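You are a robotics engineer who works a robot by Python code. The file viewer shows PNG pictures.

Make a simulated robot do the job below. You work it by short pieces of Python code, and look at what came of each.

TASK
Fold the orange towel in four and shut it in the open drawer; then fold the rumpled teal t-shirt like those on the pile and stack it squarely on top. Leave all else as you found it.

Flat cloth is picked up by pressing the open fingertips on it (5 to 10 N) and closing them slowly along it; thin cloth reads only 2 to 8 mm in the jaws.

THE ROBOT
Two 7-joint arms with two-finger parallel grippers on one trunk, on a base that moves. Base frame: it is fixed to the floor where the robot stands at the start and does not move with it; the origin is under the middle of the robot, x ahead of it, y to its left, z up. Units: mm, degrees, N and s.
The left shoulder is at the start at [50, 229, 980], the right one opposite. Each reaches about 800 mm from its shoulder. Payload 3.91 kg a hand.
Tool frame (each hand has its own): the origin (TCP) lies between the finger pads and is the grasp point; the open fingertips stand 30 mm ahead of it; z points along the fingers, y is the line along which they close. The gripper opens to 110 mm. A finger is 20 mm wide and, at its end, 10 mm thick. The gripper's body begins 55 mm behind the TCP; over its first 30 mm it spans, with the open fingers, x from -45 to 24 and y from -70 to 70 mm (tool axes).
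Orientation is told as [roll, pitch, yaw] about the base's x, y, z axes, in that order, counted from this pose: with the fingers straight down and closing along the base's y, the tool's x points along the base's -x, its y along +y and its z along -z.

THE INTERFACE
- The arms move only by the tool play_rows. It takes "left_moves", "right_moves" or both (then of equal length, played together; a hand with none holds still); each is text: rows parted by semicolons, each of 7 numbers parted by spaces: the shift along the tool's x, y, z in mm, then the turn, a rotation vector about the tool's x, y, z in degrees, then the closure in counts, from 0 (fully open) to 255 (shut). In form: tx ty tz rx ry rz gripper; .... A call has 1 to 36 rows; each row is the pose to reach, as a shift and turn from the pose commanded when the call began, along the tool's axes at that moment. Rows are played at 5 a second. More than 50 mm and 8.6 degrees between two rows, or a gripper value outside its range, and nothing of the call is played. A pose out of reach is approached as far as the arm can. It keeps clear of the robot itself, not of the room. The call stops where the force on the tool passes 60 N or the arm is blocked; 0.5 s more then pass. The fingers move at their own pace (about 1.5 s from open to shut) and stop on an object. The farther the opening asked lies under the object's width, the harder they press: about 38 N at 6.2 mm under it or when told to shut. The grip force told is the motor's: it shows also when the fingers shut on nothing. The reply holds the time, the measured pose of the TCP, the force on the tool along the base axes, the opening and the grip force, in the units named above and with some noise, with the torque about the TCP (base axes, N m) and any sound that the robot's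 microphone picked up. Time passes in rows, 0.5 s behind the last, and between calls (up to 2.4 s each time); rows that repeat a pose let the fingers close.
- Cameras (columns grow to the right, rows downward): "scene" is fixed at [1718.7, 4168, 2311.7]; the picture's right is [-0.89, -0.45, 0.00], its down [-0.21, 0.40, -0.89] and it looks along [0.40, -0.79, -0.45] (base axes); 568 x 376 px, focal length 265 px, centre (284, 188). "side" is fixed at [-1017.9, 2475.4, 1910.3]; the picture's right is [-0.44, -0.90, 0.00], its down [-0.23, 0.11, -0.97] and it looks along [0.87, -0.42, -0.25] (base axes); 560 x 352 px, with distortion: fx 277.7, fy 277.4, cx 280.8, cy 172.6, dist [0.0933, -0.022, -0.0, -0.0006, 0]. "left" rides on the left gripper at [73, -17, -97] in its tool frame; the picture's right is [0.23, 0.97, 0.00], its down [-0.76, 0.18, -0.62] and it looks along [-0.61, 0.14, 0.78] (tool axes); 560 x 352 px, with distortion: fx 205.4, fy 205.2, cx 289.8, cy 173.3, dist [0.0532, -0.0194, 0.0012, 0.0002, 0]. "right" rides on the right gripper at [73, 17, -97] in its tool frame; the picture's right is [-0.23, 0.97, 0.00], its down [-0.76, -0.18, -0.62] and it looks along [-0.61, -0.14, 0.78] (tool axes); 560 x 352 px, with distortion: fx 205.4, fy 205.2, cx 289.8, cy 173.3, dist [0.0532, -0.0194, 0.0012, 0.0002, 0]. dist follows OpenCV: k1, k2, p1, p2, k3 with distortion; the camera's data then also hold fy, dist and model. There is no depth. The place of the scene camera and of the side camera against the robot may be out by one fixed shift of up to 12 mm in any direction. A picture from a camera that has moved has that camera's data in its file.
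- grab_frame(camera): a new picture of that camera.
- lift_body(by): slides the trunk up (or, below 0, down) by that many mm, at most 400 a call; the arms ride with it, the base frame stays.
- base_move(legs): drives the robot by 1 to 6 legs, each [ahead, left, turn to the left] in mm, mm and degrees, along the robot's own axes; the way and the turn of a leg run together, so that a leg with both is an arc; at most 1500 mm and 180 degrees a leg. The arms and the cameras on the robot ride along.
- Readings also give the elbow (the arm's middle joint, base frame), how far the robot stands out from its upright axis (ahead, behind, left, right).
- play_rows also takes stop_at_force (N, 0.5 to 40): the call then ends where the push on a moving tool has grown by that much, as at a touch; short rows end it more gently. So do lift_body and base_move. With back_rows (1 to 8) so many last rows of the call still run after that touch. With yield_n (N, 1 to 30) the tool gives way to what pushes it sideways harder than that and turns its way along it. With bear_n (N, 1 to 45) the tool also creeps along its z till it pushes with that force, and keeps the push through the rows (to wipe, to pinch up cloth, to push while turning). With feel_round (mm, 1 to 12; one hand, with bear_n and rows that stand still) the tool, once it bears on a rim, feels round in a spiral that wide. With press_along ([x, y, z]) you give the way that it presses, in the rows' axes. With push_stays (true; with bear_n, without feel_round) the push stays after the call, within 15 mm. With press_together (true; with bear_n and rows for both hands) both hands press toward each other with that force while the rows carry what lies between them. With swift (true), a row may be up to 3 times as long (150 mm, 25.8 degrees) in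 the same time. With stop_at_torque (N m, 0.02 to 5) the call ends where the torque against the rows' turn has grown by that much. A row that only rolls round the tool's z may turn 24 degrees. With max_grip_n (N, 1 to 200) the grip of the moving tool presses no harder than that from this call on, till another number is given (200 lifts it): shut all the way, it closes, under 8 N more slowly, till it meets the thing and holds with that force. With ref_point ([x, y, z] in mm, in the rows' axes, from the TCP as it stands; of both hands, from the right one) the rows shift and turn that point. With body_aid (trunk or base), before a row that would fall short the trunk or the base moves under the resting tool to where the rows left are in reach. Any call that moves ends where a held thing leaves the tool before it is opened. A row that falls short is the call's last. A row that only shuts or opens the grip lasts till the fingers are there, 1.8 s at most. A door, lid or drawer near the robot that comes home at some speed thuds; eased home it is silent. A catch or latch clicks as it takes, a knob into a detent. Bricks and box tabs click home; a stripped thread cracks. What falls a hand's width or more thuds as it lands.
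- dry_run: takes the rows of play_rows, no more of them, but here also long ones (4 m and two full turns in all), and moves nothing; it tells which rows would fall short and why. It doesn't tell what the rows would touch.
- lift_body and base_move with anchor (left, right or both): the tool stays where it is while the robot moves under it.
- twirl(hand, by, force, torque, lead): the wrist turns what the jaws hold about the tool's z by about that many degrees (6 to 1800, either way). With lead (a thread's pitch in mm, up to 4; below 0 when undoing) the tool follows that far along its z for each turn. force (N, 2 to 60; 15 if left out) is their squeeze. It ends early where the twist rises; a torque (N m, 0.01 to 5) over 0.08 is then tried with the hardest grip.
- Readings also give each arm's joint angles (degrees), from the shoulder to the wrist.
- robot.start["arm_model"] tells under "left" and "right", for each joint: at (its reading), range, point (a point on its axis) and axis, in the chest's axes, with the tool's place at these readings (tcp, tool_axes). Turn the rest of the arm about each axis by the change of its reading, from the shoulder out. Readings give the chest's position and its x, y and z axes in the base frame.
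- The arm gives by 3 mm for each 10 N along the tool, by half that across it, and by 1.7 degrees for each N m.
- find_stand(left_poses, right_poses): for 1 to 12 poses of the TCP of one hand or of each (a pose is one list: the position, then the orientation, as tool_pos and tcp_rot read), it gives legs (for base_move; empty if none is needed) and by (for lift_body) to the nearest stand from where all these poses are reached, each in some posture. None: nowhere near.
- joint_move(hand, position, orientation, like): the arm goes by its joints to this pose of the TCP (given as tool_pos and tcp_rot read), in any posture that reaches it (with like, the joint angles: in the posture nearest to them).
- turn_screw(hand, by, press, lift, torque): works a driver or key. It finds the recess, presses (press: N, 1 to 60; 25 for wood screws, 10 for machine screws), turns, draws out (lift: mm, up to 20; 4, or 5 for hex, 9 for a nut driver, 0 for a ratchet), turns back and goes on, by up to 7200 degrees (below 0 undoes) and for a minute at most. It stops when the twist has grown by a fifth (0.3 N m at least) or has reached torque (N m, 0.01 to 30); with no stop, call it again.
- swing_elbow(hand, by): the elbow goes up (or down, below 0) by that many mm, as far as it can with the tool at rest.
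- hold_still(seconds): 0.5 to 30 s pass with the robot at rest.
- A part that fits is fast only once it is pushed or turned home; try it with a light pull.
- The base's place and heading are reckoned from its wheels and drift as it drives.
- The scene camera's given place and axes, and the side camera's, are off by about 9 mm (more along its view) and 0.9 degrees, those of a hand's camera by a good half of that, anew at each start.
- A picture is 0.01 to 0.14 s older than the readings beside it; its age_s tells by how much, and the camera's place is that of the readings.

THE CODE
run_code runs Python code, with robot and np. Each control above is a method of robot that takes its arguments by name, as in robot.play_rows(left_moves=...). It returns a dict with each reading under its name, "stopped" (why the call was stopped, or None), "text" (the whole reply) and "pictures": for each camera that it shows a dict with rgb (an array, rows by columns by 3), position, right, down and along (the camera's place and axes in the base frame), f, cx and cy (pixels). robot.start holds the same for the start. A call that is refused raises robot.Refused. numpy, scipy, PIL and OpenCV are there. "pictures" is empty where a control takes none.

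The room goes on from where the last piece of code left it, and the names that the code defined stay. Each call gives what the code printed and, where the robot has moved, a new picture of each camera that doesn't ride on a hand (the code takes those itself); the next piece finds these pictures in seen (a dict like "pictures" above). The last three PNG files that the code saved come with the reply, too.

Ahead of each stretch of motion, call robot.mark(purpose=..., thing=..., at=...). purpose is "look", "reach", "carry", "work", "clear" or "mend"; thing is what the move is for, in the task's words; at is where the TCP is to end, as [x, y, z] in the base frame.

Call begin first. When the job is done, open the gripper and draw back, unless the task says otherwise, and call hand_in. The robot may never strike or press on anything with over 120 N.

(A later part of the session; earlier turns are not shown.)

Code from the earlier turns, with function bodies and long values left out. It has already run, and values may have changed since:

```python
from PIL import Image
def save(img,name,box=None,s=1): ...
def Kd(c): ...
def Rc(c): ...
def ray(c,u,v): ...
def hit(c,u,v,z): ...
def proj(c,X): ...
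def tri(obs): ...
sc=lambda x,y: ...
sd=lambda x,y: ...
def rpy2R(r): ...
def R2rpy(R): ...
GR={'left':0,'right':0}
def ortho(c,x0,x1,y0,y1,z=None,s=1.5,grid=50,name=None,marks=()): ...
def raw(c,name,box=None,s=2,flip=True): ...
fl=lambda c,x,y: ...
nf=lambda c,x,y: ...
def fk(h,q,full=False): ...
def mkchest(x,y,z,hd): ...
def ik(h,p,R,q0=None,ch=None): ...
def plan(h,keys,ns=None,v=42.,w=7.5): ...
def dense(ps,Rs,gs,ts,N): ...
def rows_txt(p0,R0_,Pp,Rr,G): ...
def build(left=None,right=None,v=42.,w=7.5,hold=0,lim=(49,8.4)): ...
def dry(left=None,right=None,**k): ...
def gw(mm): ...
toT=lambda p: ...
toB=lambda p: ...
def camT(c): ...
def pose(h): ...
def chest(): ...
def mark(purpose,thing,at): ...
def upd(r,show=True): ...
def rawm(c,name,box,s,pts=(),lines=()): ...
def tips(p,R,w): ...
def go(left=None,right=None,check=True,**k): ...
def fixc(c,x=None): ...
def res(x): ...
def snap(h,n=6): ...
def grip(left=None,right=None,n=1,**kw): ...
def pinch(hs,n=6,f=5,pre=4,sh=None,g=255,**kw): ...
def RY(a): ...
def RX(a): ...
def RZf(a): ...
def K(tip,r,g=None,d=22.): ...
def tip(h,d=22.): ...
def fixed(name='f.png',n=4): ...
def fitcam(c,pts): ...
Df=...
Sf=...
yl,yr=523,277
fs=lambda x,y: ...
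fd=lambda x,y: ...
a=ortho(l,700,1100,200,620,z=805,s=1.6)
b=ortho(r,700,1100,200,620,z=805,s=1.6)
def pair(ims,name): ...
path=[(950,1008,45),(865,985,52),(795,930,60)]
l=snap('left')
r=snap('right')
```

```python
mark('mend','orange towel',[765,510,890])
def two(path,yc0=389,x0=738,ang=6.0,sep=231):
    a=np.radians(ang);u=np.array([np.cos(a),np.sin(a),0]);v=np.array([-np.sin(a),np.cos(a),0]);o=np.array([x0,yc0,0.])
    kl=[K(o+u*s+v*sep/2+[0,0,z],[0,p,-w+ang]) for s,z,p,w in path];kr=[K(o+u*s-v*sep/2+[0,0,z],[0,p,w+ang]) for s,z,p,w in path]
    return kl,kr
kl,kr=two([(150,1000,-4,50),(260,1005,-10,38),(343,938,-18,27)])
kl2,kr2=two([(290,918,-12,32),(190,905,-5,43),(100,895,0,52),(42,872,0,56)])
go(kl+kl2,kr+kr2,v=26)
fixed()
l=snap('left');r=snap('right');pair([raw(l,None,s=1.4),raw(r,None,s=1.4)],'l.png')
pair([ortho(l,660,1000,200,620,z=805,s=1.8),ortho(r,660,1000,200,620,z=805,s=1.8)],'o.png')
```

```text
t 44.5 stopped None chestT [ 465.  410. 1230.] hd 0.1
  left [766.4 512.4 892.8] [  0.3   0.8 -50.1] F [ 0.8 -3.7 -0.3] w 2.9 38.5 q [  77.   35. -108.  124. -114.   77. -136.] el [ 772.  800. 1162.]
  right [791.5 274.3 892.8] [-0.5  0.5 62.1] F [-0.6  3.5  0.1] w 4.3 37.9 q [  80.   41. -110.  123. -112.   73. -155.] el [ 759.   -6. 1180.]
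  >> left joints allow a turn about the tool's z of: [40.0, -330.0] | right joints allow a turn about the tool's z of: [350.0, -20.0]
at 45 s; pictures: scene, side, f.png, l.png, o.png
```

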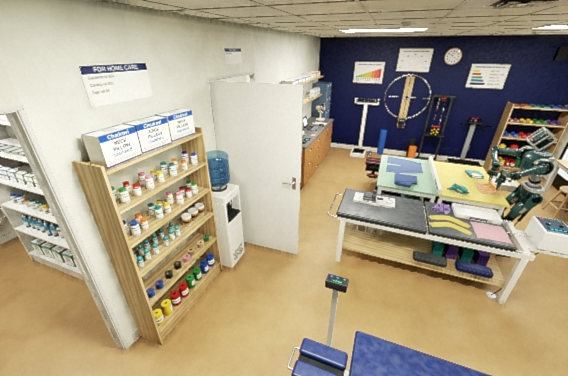

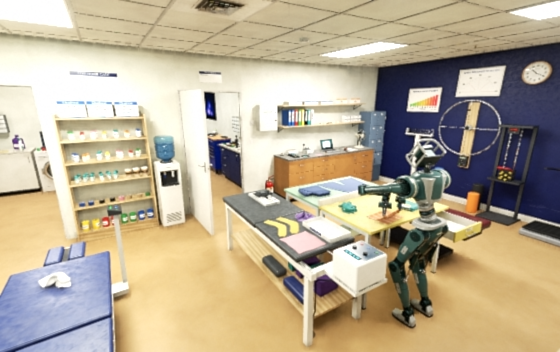

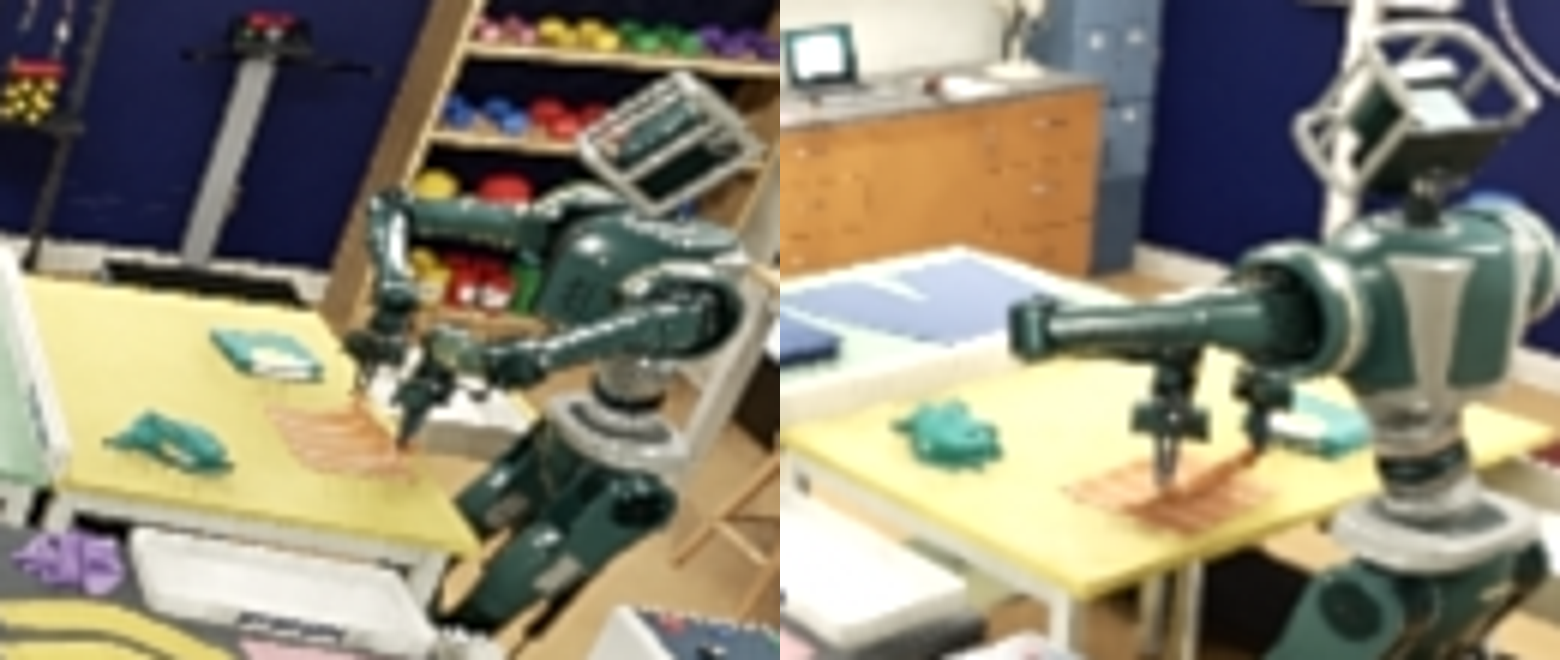

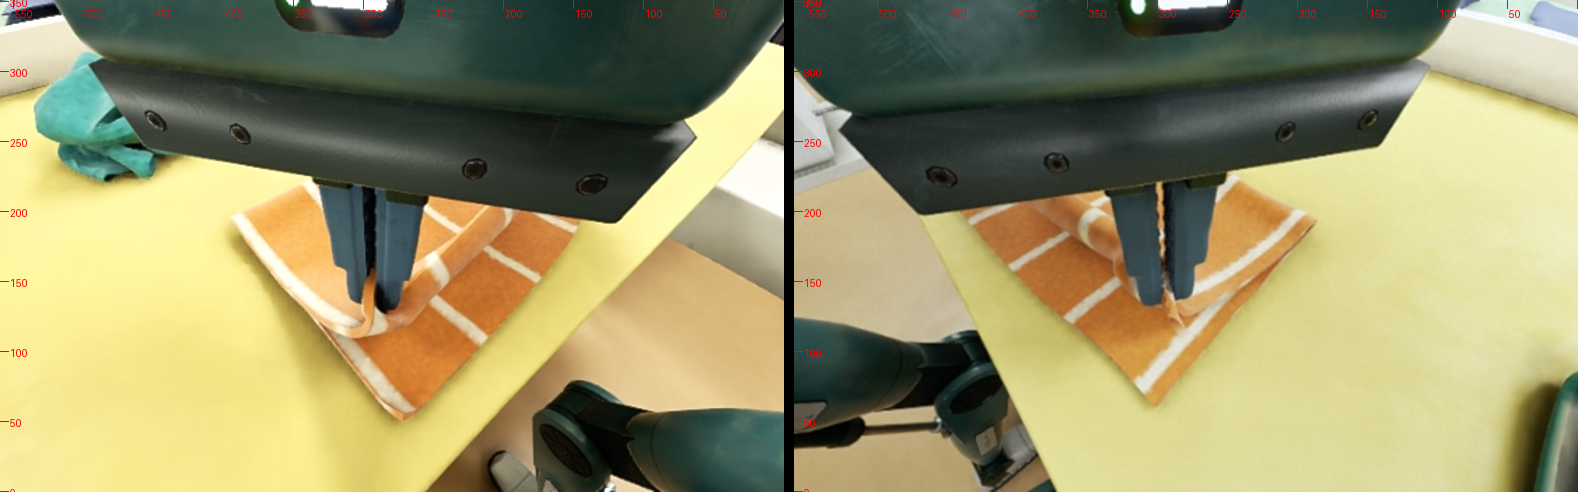

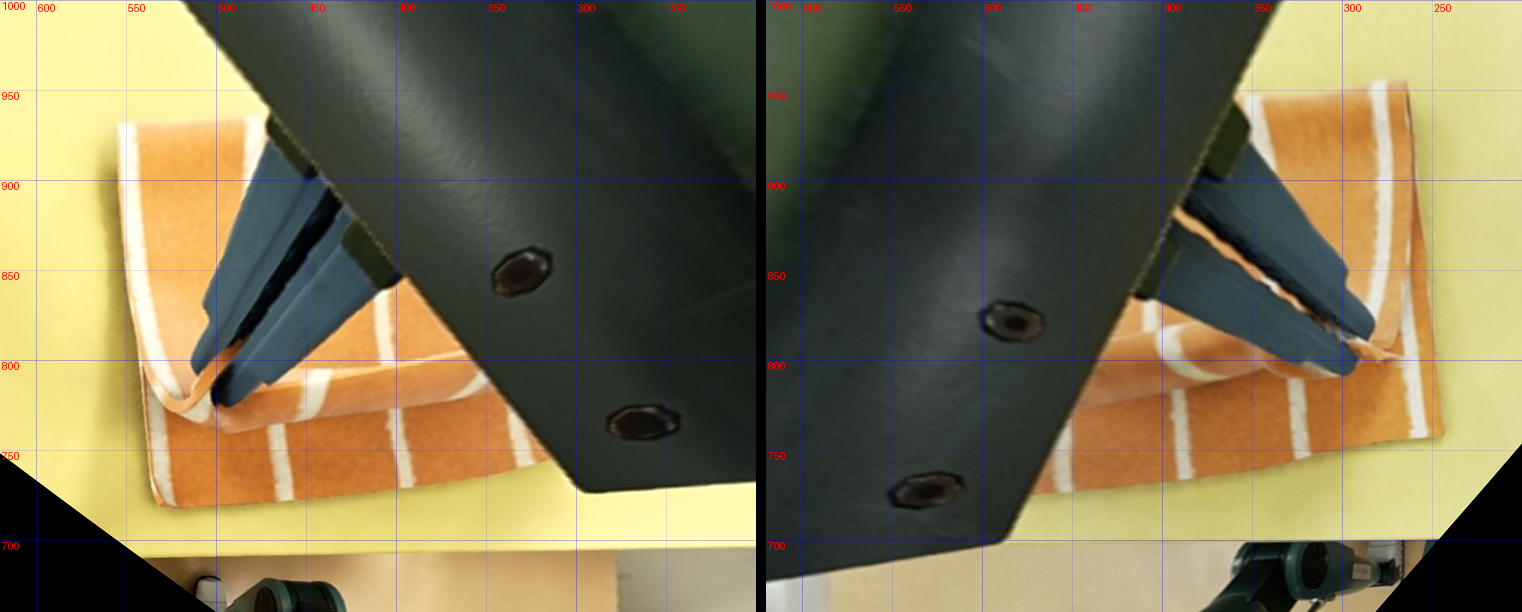

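```python
mark('work','orange towel',[728,515,840])
go([K([742,511,848],[0,-10,-50]),K([734,510,822],[0,-20,-50])],[K([772,273,848],[0,-10,60]),K([768,272,822],[0,-20,60])],v=18)
l=snap('left');r=snap('right');pair([raw(l,None,s=1.4),raw(r,None,s=1.4)],'l.png')
pair([ortho(l,660,1000,200,620,z=808,s=1.8),ortho(r,660,1000,200,620,z=808,s=1.8)],'o.png');fixed()
```

```text
t 46.0 stopped None chestT [ 465.  410. 1230.] hd 0.1
  left [729.1 515.4 843.2] [  0.  -19.9 -49.9] F [ 0.1 -1.1  1.8] w 2.9 38.0 q [  63.   46. -115.  133. -152.   62. -125.] el [ 714.  848. 1118.]
  right [763.5 264.7 843.1] [ -0.1 -19.9  60.1] F [-0.6  0.7  3.7] w 4.3 38.7 q [  67.   55. -113.  129. -140.   50. -150.] el [ 691.  -61. 1146.]
  >> left joints allow a turn about the tool's z of: [80.0, -360.0] | right joints allow a turn about the tool's z of: [360.0, -50.0]
at 46 s; pictures: scene, side, l.png, o.png, f.png
```

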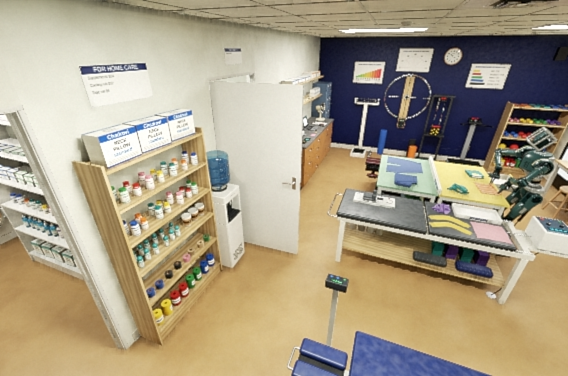

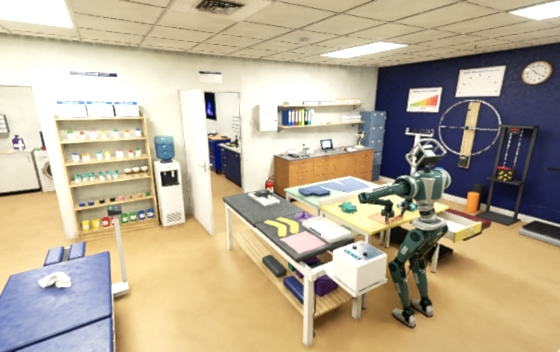

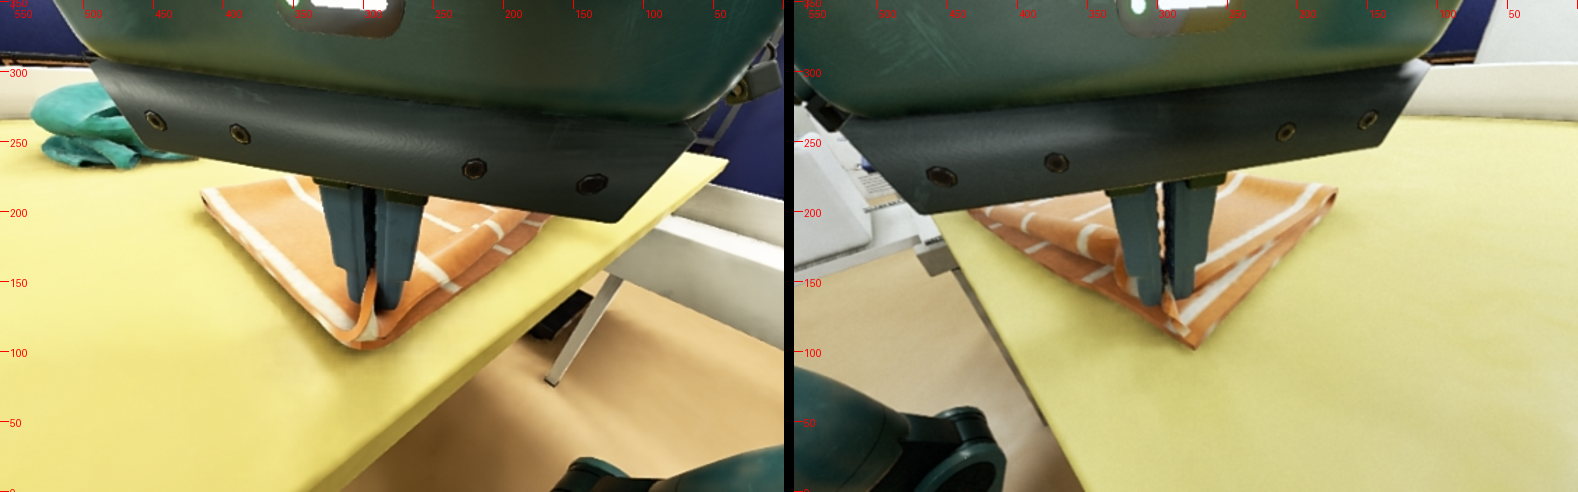

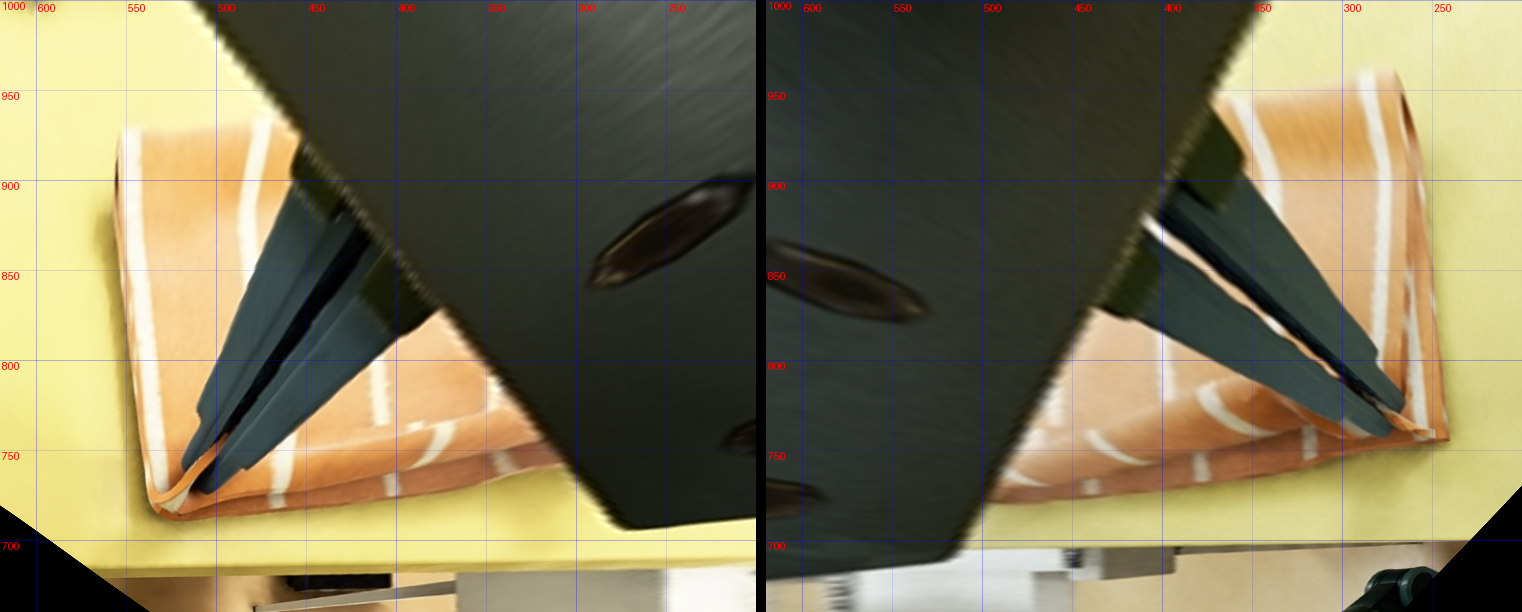

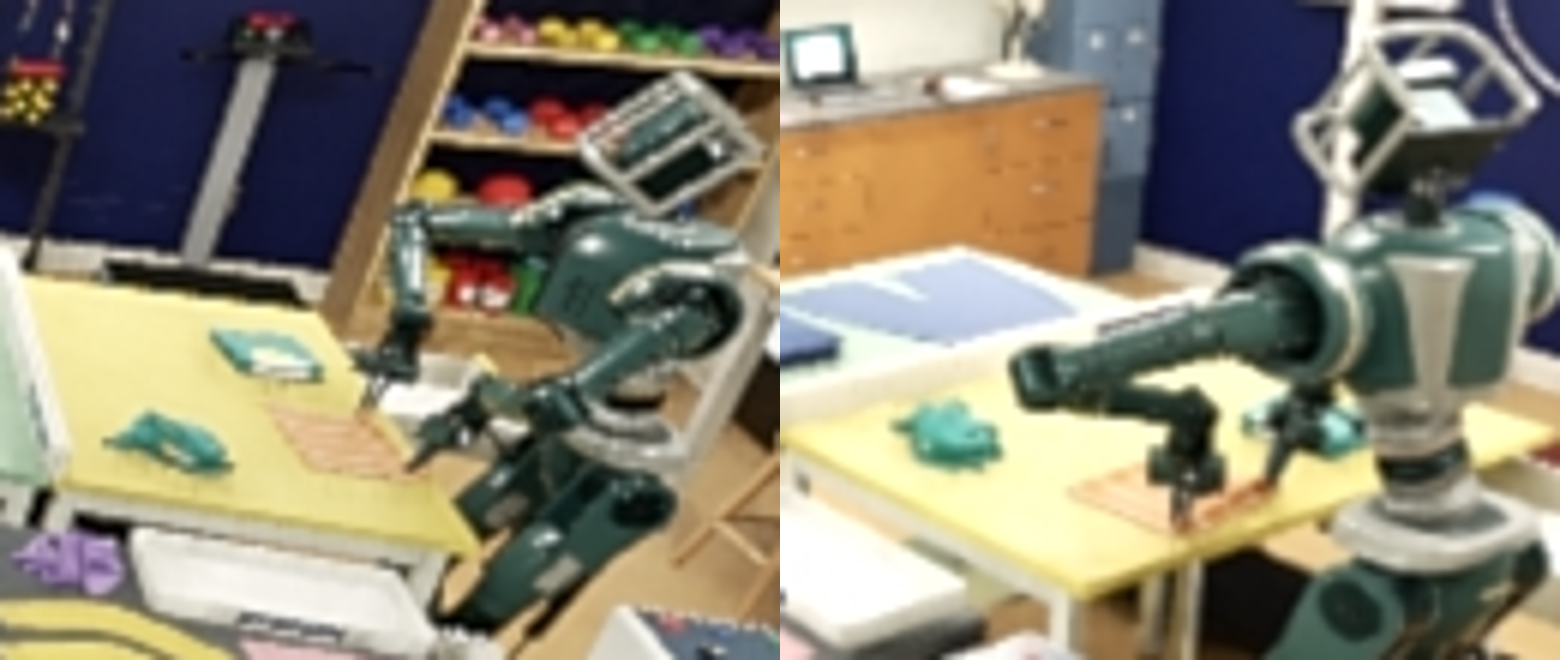

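```python
mark('clear','orange towel',[745,560,1000])
go([K([726,512,826],[0,-20,-50],255),K([722,514,827],[0,-20,-50],gw(30)),K([715,522,850],[0,-12,-50],gw(40)),K([760,560,950],[0,0,-50],gw(50))],
   [K([759,271,826],[0,-20,60],255),K([755,269,827],[0,-20,60],gw(30)),K([750,260,850],[0,-12,60],gw(40)),K([790,235,950],[0,0,58],gw(50))],v=14)
l=snap('left');r=snap('right');pair([raw(l,None,s=1.4),raw(r,None,s=1.4)],'l.png')
pair([ortho(l,660,1000,200,620,z=810,s=1.8),ortho(r,660,1000,200,620,z=810,s=1.8)],'o.png')
```

```text
t 49.1 stopped None chestT [ 465.  410. 1231.] hd 0.1
  left [760.7 560.1 971.6] [  0.1  -0.1 -50.3] F [ 0.4 -0.4 -0.1] w 47.9 0.0 q [  86.   48. -102.  136. -103.   82. -141.] el [ 736.  856. 1210.]
  right [791.3 235.3 970.8] [ 0.2  0.2 58. ] F [ 0.1 -0.1  0.1] w 48.2 0.1 q [  89.   52. -105.  131. -100.   79. -158.] el [ 723.  -50. 1222.]
  >> left joints allow a turn about the tool's z of: [30.0, -320.0] | right joints allow a turn about the tool's z of: [330.0, -10.0]
at 49 s; pictures: scene, side, l.png, o.png
```

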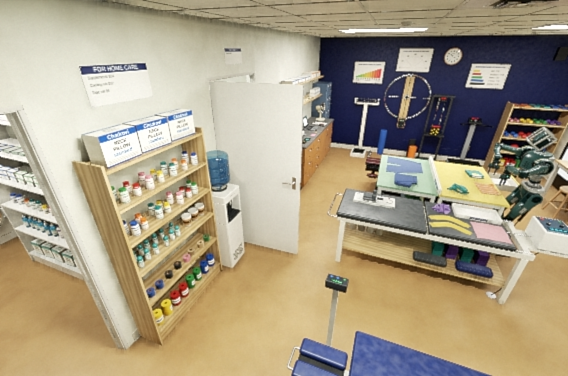

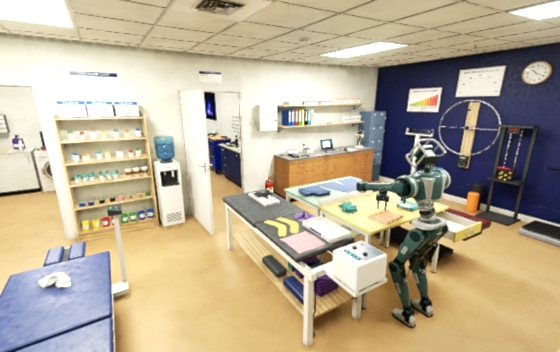

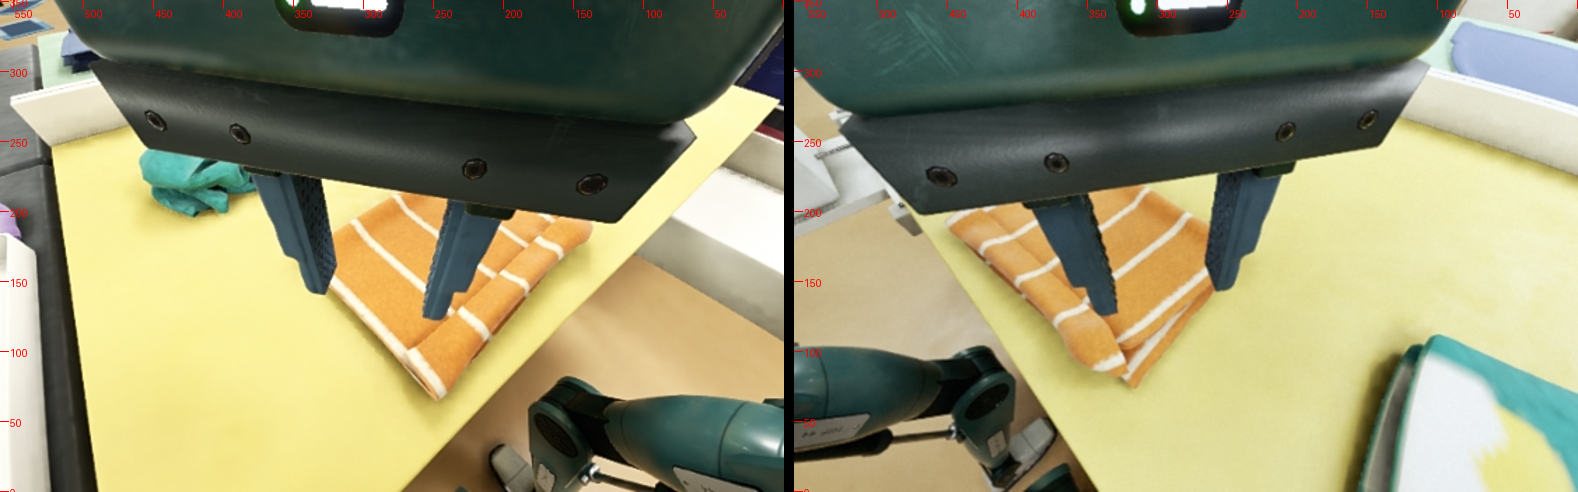

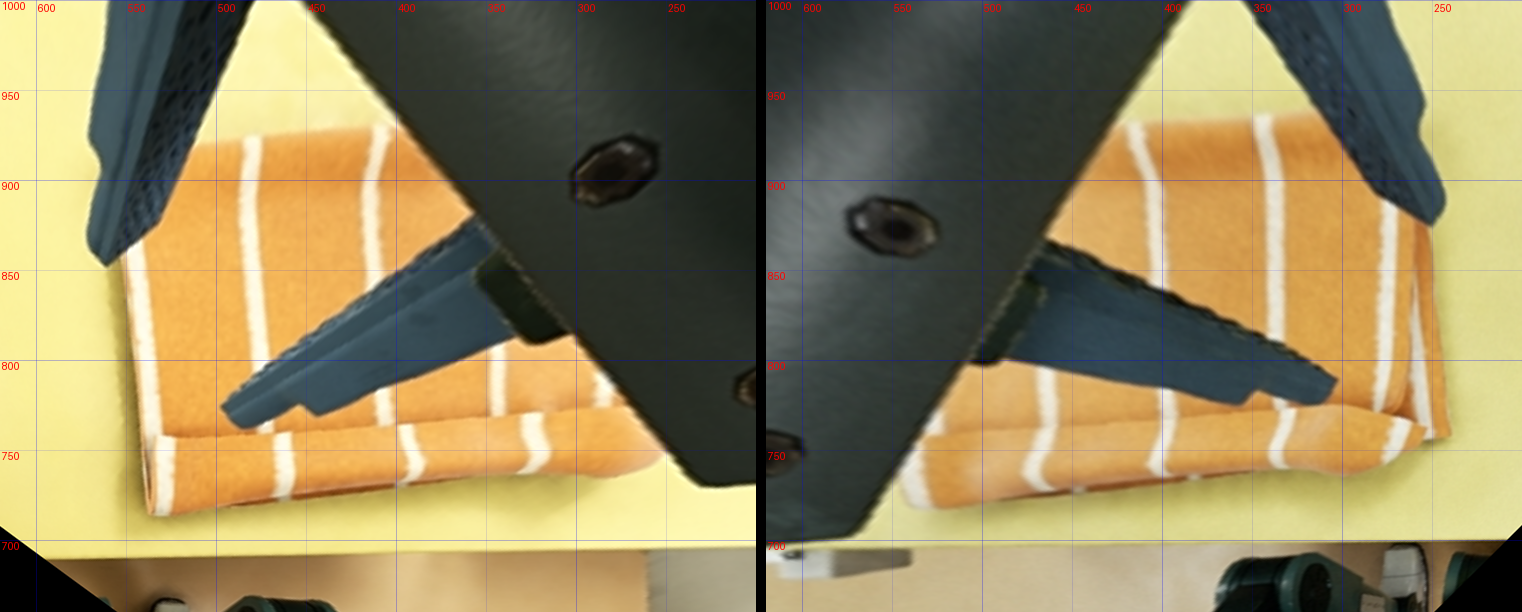

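```python
mark('mend','orange towel',[920,495,843])
go([K([835,500,900],[0,0,-15],gw(66),30),K([862,491,822],[0,0,6],gw(66),30)],[K([855,300,900],[0,0,22],gw(66),30),K([881,314,822],[0,0,6],gw(66),30)],v=32)
def slide(d,n,f,pre=4,hs=('left','right'),**kw):
    a={}
    for h in hs:
        dd=d[h] if isinstance(d,dict) else d
        t=pose(h)[1].T@np.array(dd,float)
        a[h+'_moves']='; '.join(['0 0 0 0 0 0 %d'%GR[h]]*pre+['%.1f %.1f %.1f 0 0 0 %d'%(*(t*(i+1)/n),GR[h]) for i in range(n)])
    return upd(robot.play_rows(**a,bear_n=f,**kw))
slide([52,5.5,0],6,2.5)
l=snap('left');r=snap('right');pair([raw(l,None,s=1.4),raw(r,None,s=1.4)],'l.png')
pair([ortho(l,660,1050,200,620,z=812,s=1.8),ortho(r,660,1050,200,620,z=812,s=1.8)],'o.png');fixed()
```

```text
t 51.5 stopped None chestT [ 465.  410. 1230.] hd 0.1
  left [861.9 491.8 851. ] [ 0.3 -0.1  6. ] F [0.  0.1 0. ] w 67.0 0.2 q [  72.   28. -102.  100. -111.   73.  -96.] el [ 782.  765. 1135.]
  right [881.3 313.8 851.2] [0.1 0.1 6. ] F [-0.1  0.1  0.1] w 64.4 0.0 q [  74.   29. -105.   98. -107.   70. -112.] el [ 785.   49. 1148.]
  >> left joints allow a turn about the tool's z of: [80.0, -310.0] | right joints allow a turn about the tool's z of: [320.0, -60.0]
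t 54.2 stopped None chestT [ 465.  410. 1230.] hd 0.1
  left [914.3 497.  841.8] [0.2 0.  6. ] F [-0.2 -0.2 -0.1] w 65.9 0.1 q [  72.   24. -101.   88. -107.   72. -107.] el [ 788.  750. 1133.]
  right [932.6 319.3 842.6] [0.1 0.1 6.1] F [-0.2  0.1  0.5] w 64.4 0.1 q [  74.   24. -103.   84. -103.   69. -122.] el [ 795.   76. 1143.]
  >> left joints allow a turn about the tool's z of: [60.0, -310.0] | right joints allow a turn about the tool's z of: [320.0, -50.0]
at 54 s; pictures: scene, side, l.png, o.png, f.png
```

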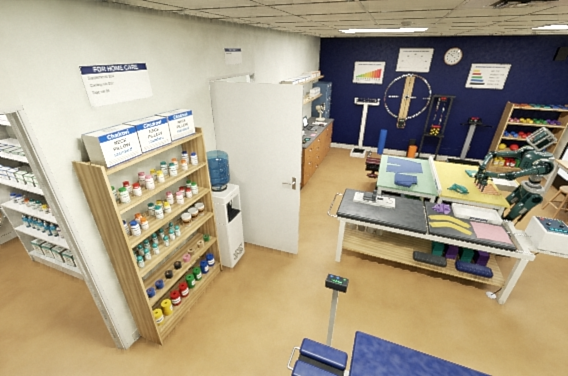

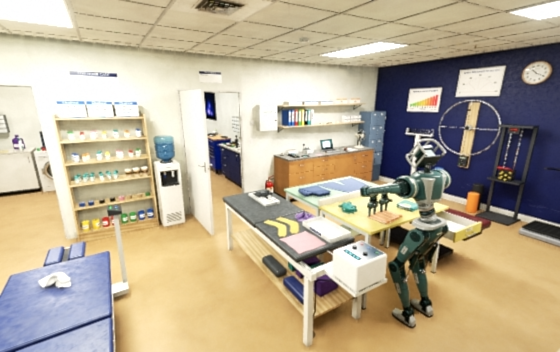

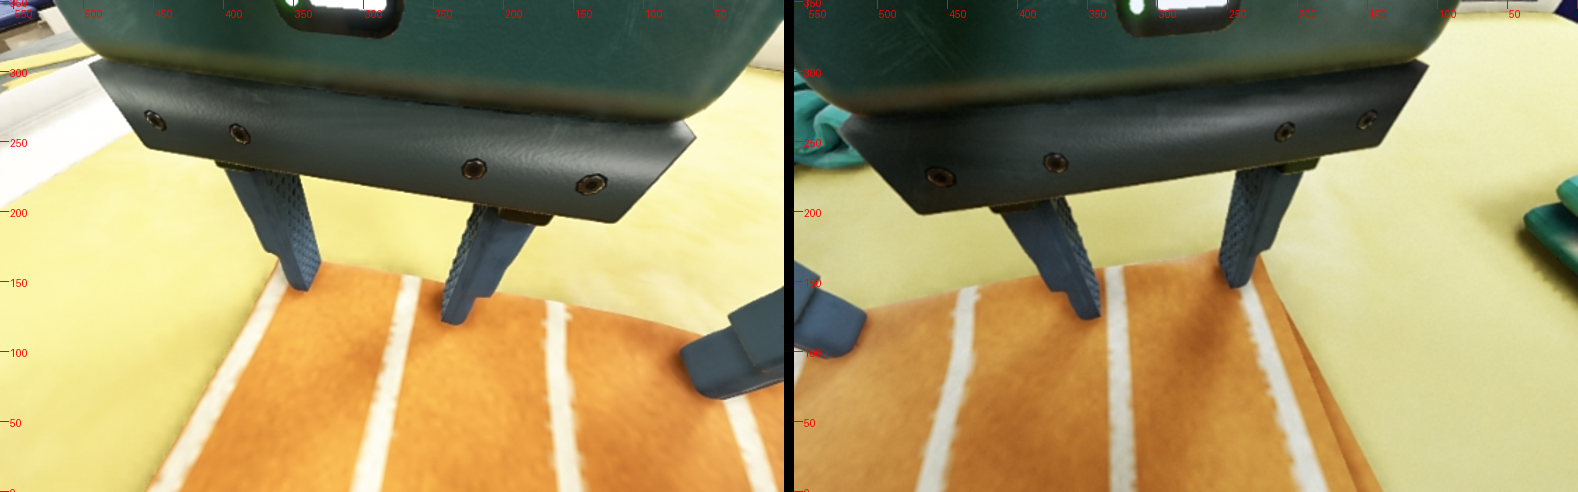

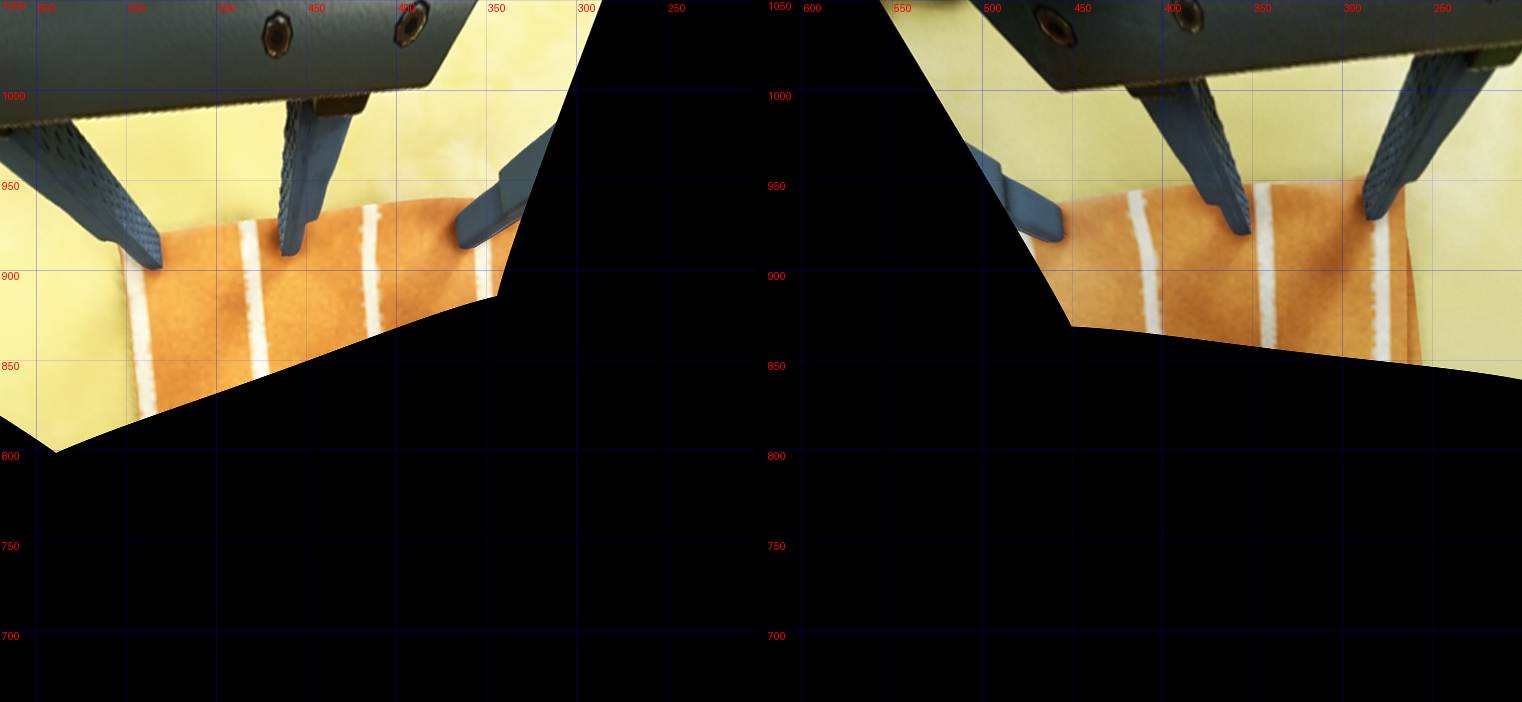

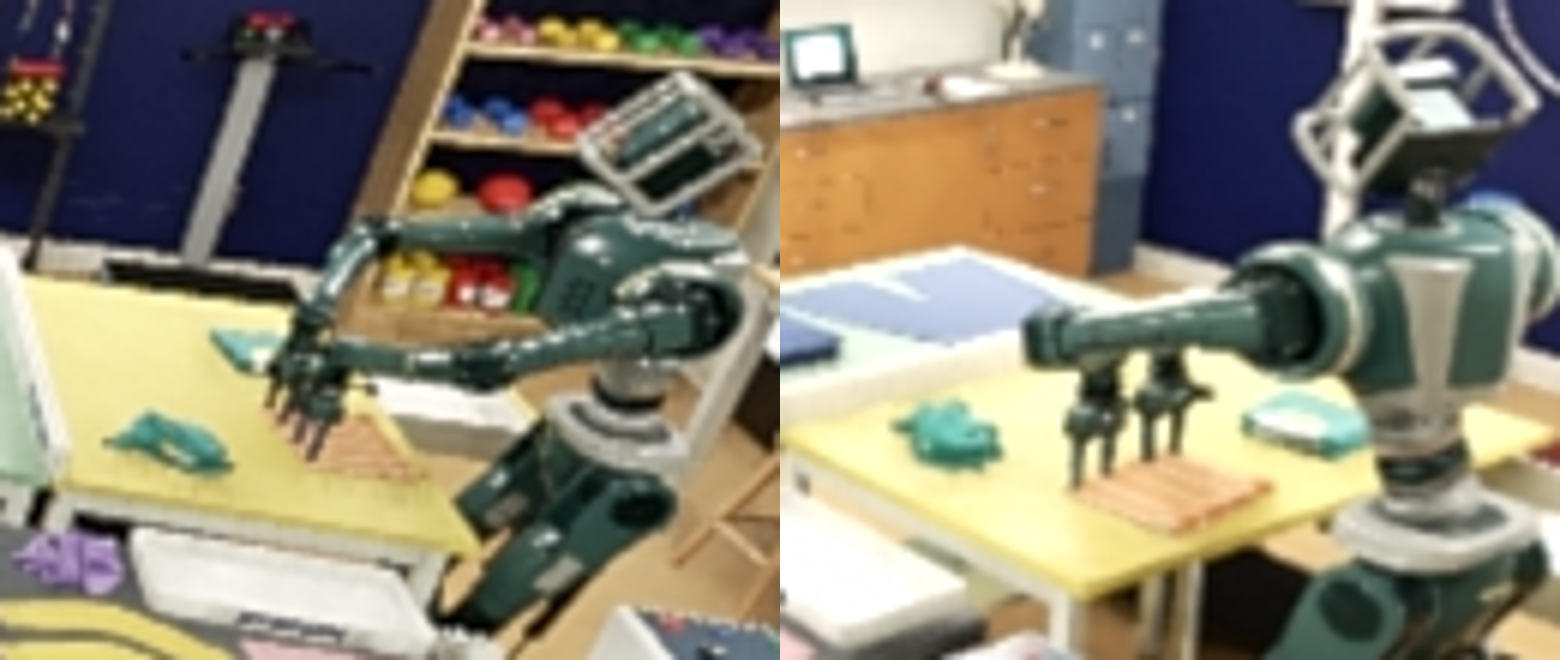

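```python
go([K([890,494,822],[0,0,6],None,30),K([855,490,819],[0,0,6],None,30),K([850,490,809],[0,0,6],None,30)],[K([908,317,822],[0,0,6],None,30),K([874,313,819],[0,0,6],None,30),K([869,313,809],[0,0,6],None,30)],v=22)
slide([48,5,0],6,3,pre=6)
l=snap('left');r=snap('right')
pair([ortho(l,660,1050,200,620,z=810,s=1.8),ortho(r,660,1050,200,620,z=810,s=1.8)],'o.png');fixed()
```

```text
t 55.7 stopped None chestT [ 465.  410. 1230.] hd 0.1
  left [849.2 490.5 839.1] [-0.3 -0.1  6. ] F [0.  0.  0.5] w 65.9 0.0 q [  70.   28. -103.  102. -113.   72.  -95.] el [ 779.  767. 1127.]
  right [869.9 312.6 839.4] [-0.  -0.2  6. ] F [ 0.6 -0.1  2.2] w 64.4 0.0 q [  73.   29. -106.   99. -110.   69. -110.] el [ 782.   48. 1141.]
  >> left joints allow a turn about the tool's z of: [80.0, -300.0] | right joints allow a turn about the tool's z of: [320.0, -60.0]
t 58.6 stopped None chestT [ 464.  409. 1229.] hd 0.1
  left [897.1 495.6 836.2] [-0.2  0.   6. ] F [-0.9 -0.3  2.6] w 65.9 0.2 q [  70.   26. -102.   91. -109.   71. -104.] el [ 785.  756. 1129.]
  right [916.6 318.  839.4] [0.1 0.1 6. ] F [-1.1 -0.5  3. ] w 64.4 0.1 q [  73.   25. -104.   87. -105.   69. -119.] el [ 792.   69. 1141.]
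  >> left joints allow a turn about the tool's z of: [70.0, -310.0] | right joints allow a turn about the tool's z of: [320.0, -50.0]
at 59 s; pictures: scene, side, o.png, f.png
```

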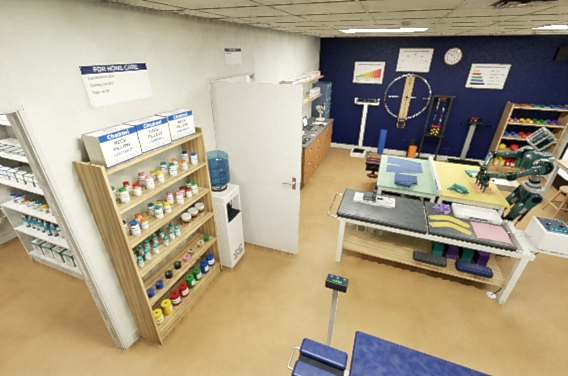

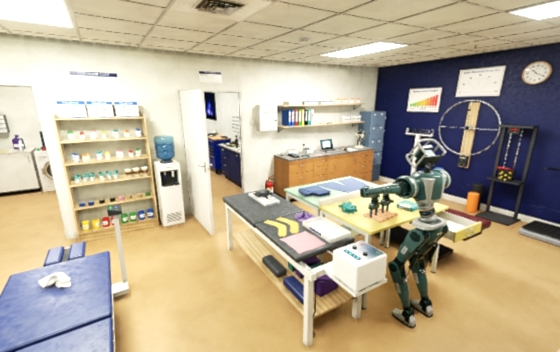

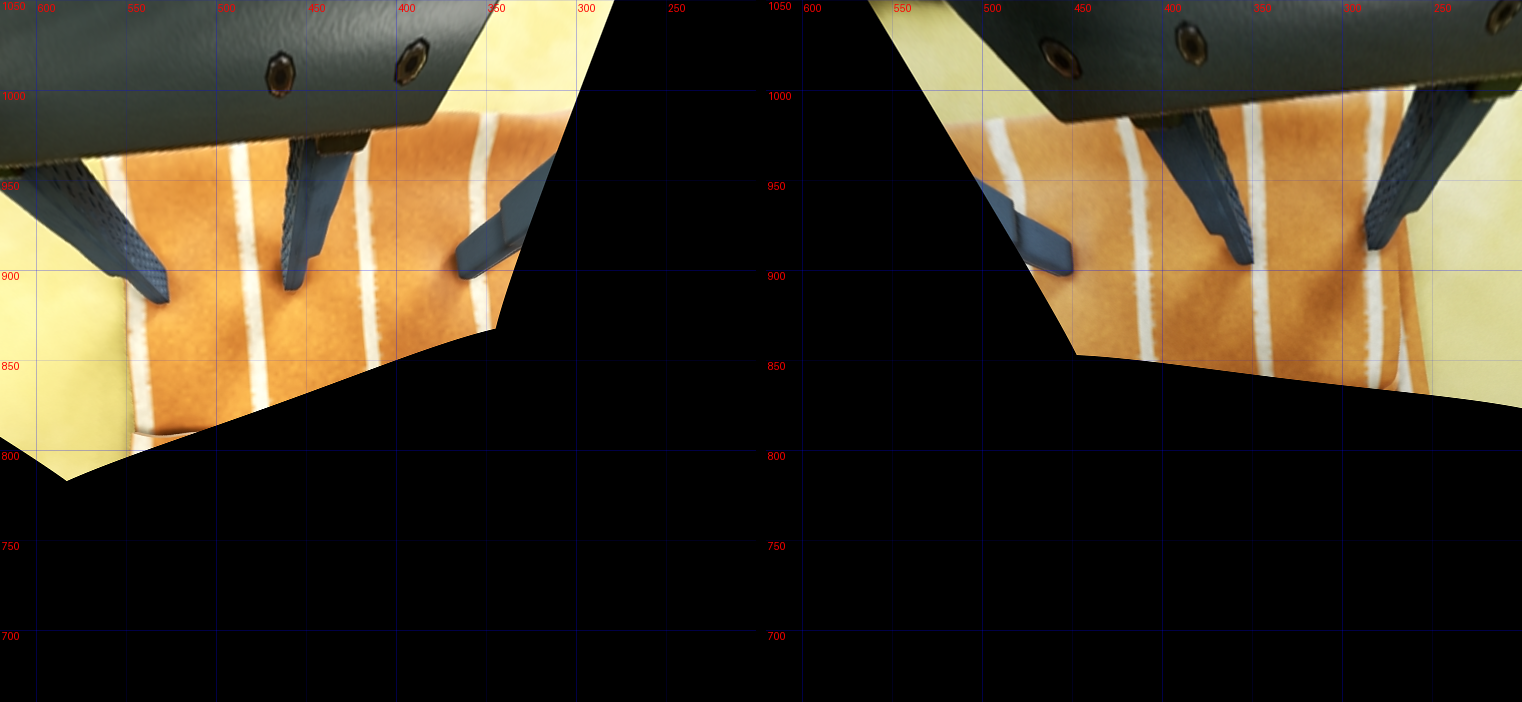

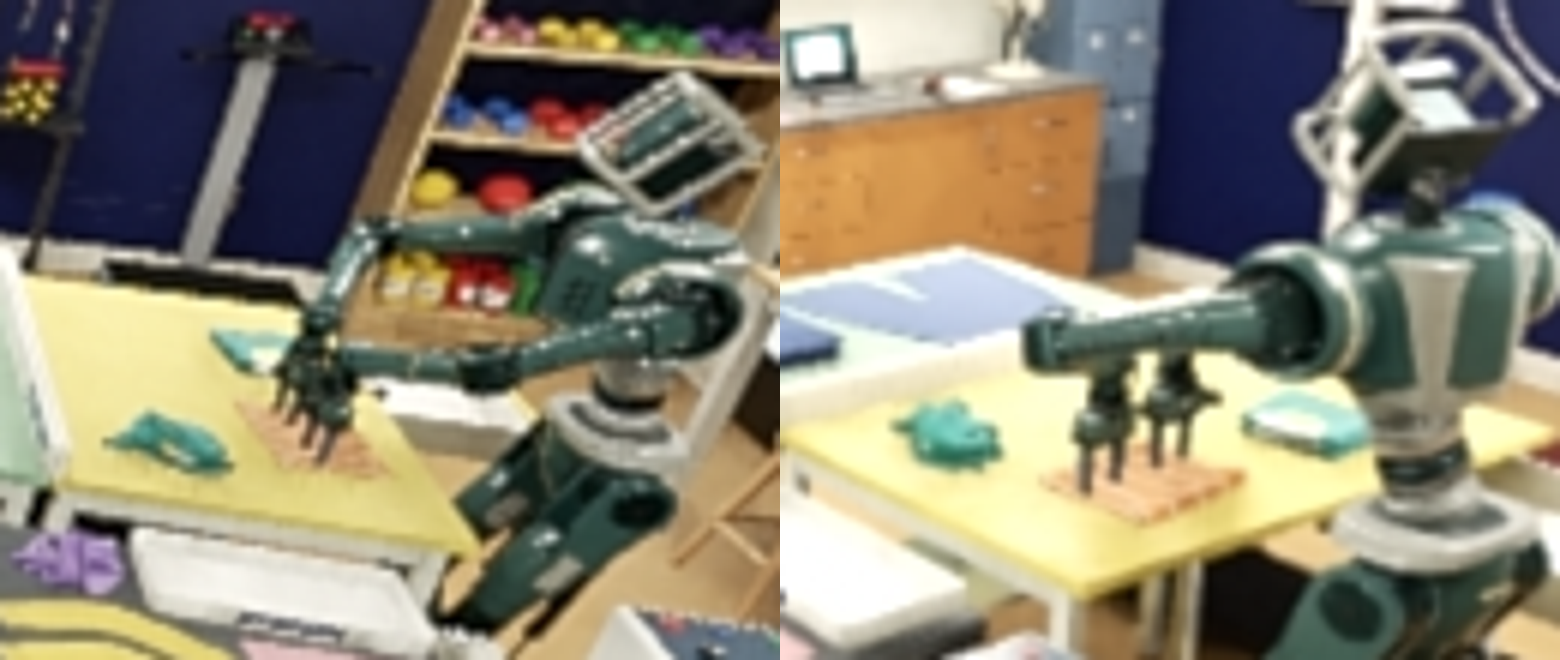

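```python
mark('mend','orange towel',[740,480,930])
go([K([893,495,812],[0,0,6],None,30),K([830,488,811],[0,0,6],None,30),K([775,482,811],[0,0,6],None,30),K([742,479,813],[0,0,6],None,30),K([735,490,850],[0,0,0],None,30),K([735,520,930],[0,0,-15],None,30)],
   [K([913,317,815],[0,0,6],None,30),K([850,311,814],[0,0,6],None,30),K([795,305,814],[0,0,6],None,30),K([762,302,816],[0,0,6],None,30),K([755,292,850],[0,0,12],None,30),K([760,262,930],[0,0,27],None,30)],v=18)
def look(x0=660,x1=1050,y0=200,y1=620,z=808,s=1.8,rawv=True):
    global l,r
    l=snap('left');r=snap('right')
    if rawv: pair([raw(l,None,s=1.4),raw(r,None,s=1.4)],'l.png')
    pair([ortho(l,x0,x1,y0,y1,z=z,s=s),ortho(r,x0,x1,y0,y1,z=z,s=s)],'o.png')
look()
```

```text
t 62.3 stopped None chestT [ 465.  410. 1230.] hd 0.1
  left [735.3 519.4 959.8] [ -0.1  -0.3 -14.8] F [ 0.2 -0.4 -0.3] w 65.9 0.0 q [  81.   38. -101.  137. -107.   84.  -95.] el [ 765.  817. 1186.]
  right [760.  262.1 958.5] [ 0.  -0.1 27.1] F [-0.2  0.1  0. ] w 64.4 0.0 q [  86.   47. -106.  135. -105.   79. -117.] el [ 741.  -32. 1211.]
  >> left joints allow a turn about the tool's z of: [80.0, -280.0] | right joints allow a turn about the tool's z of: [300.0, -60.0]
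at 62 s; pictures: scene, side, l.png, o.png
```

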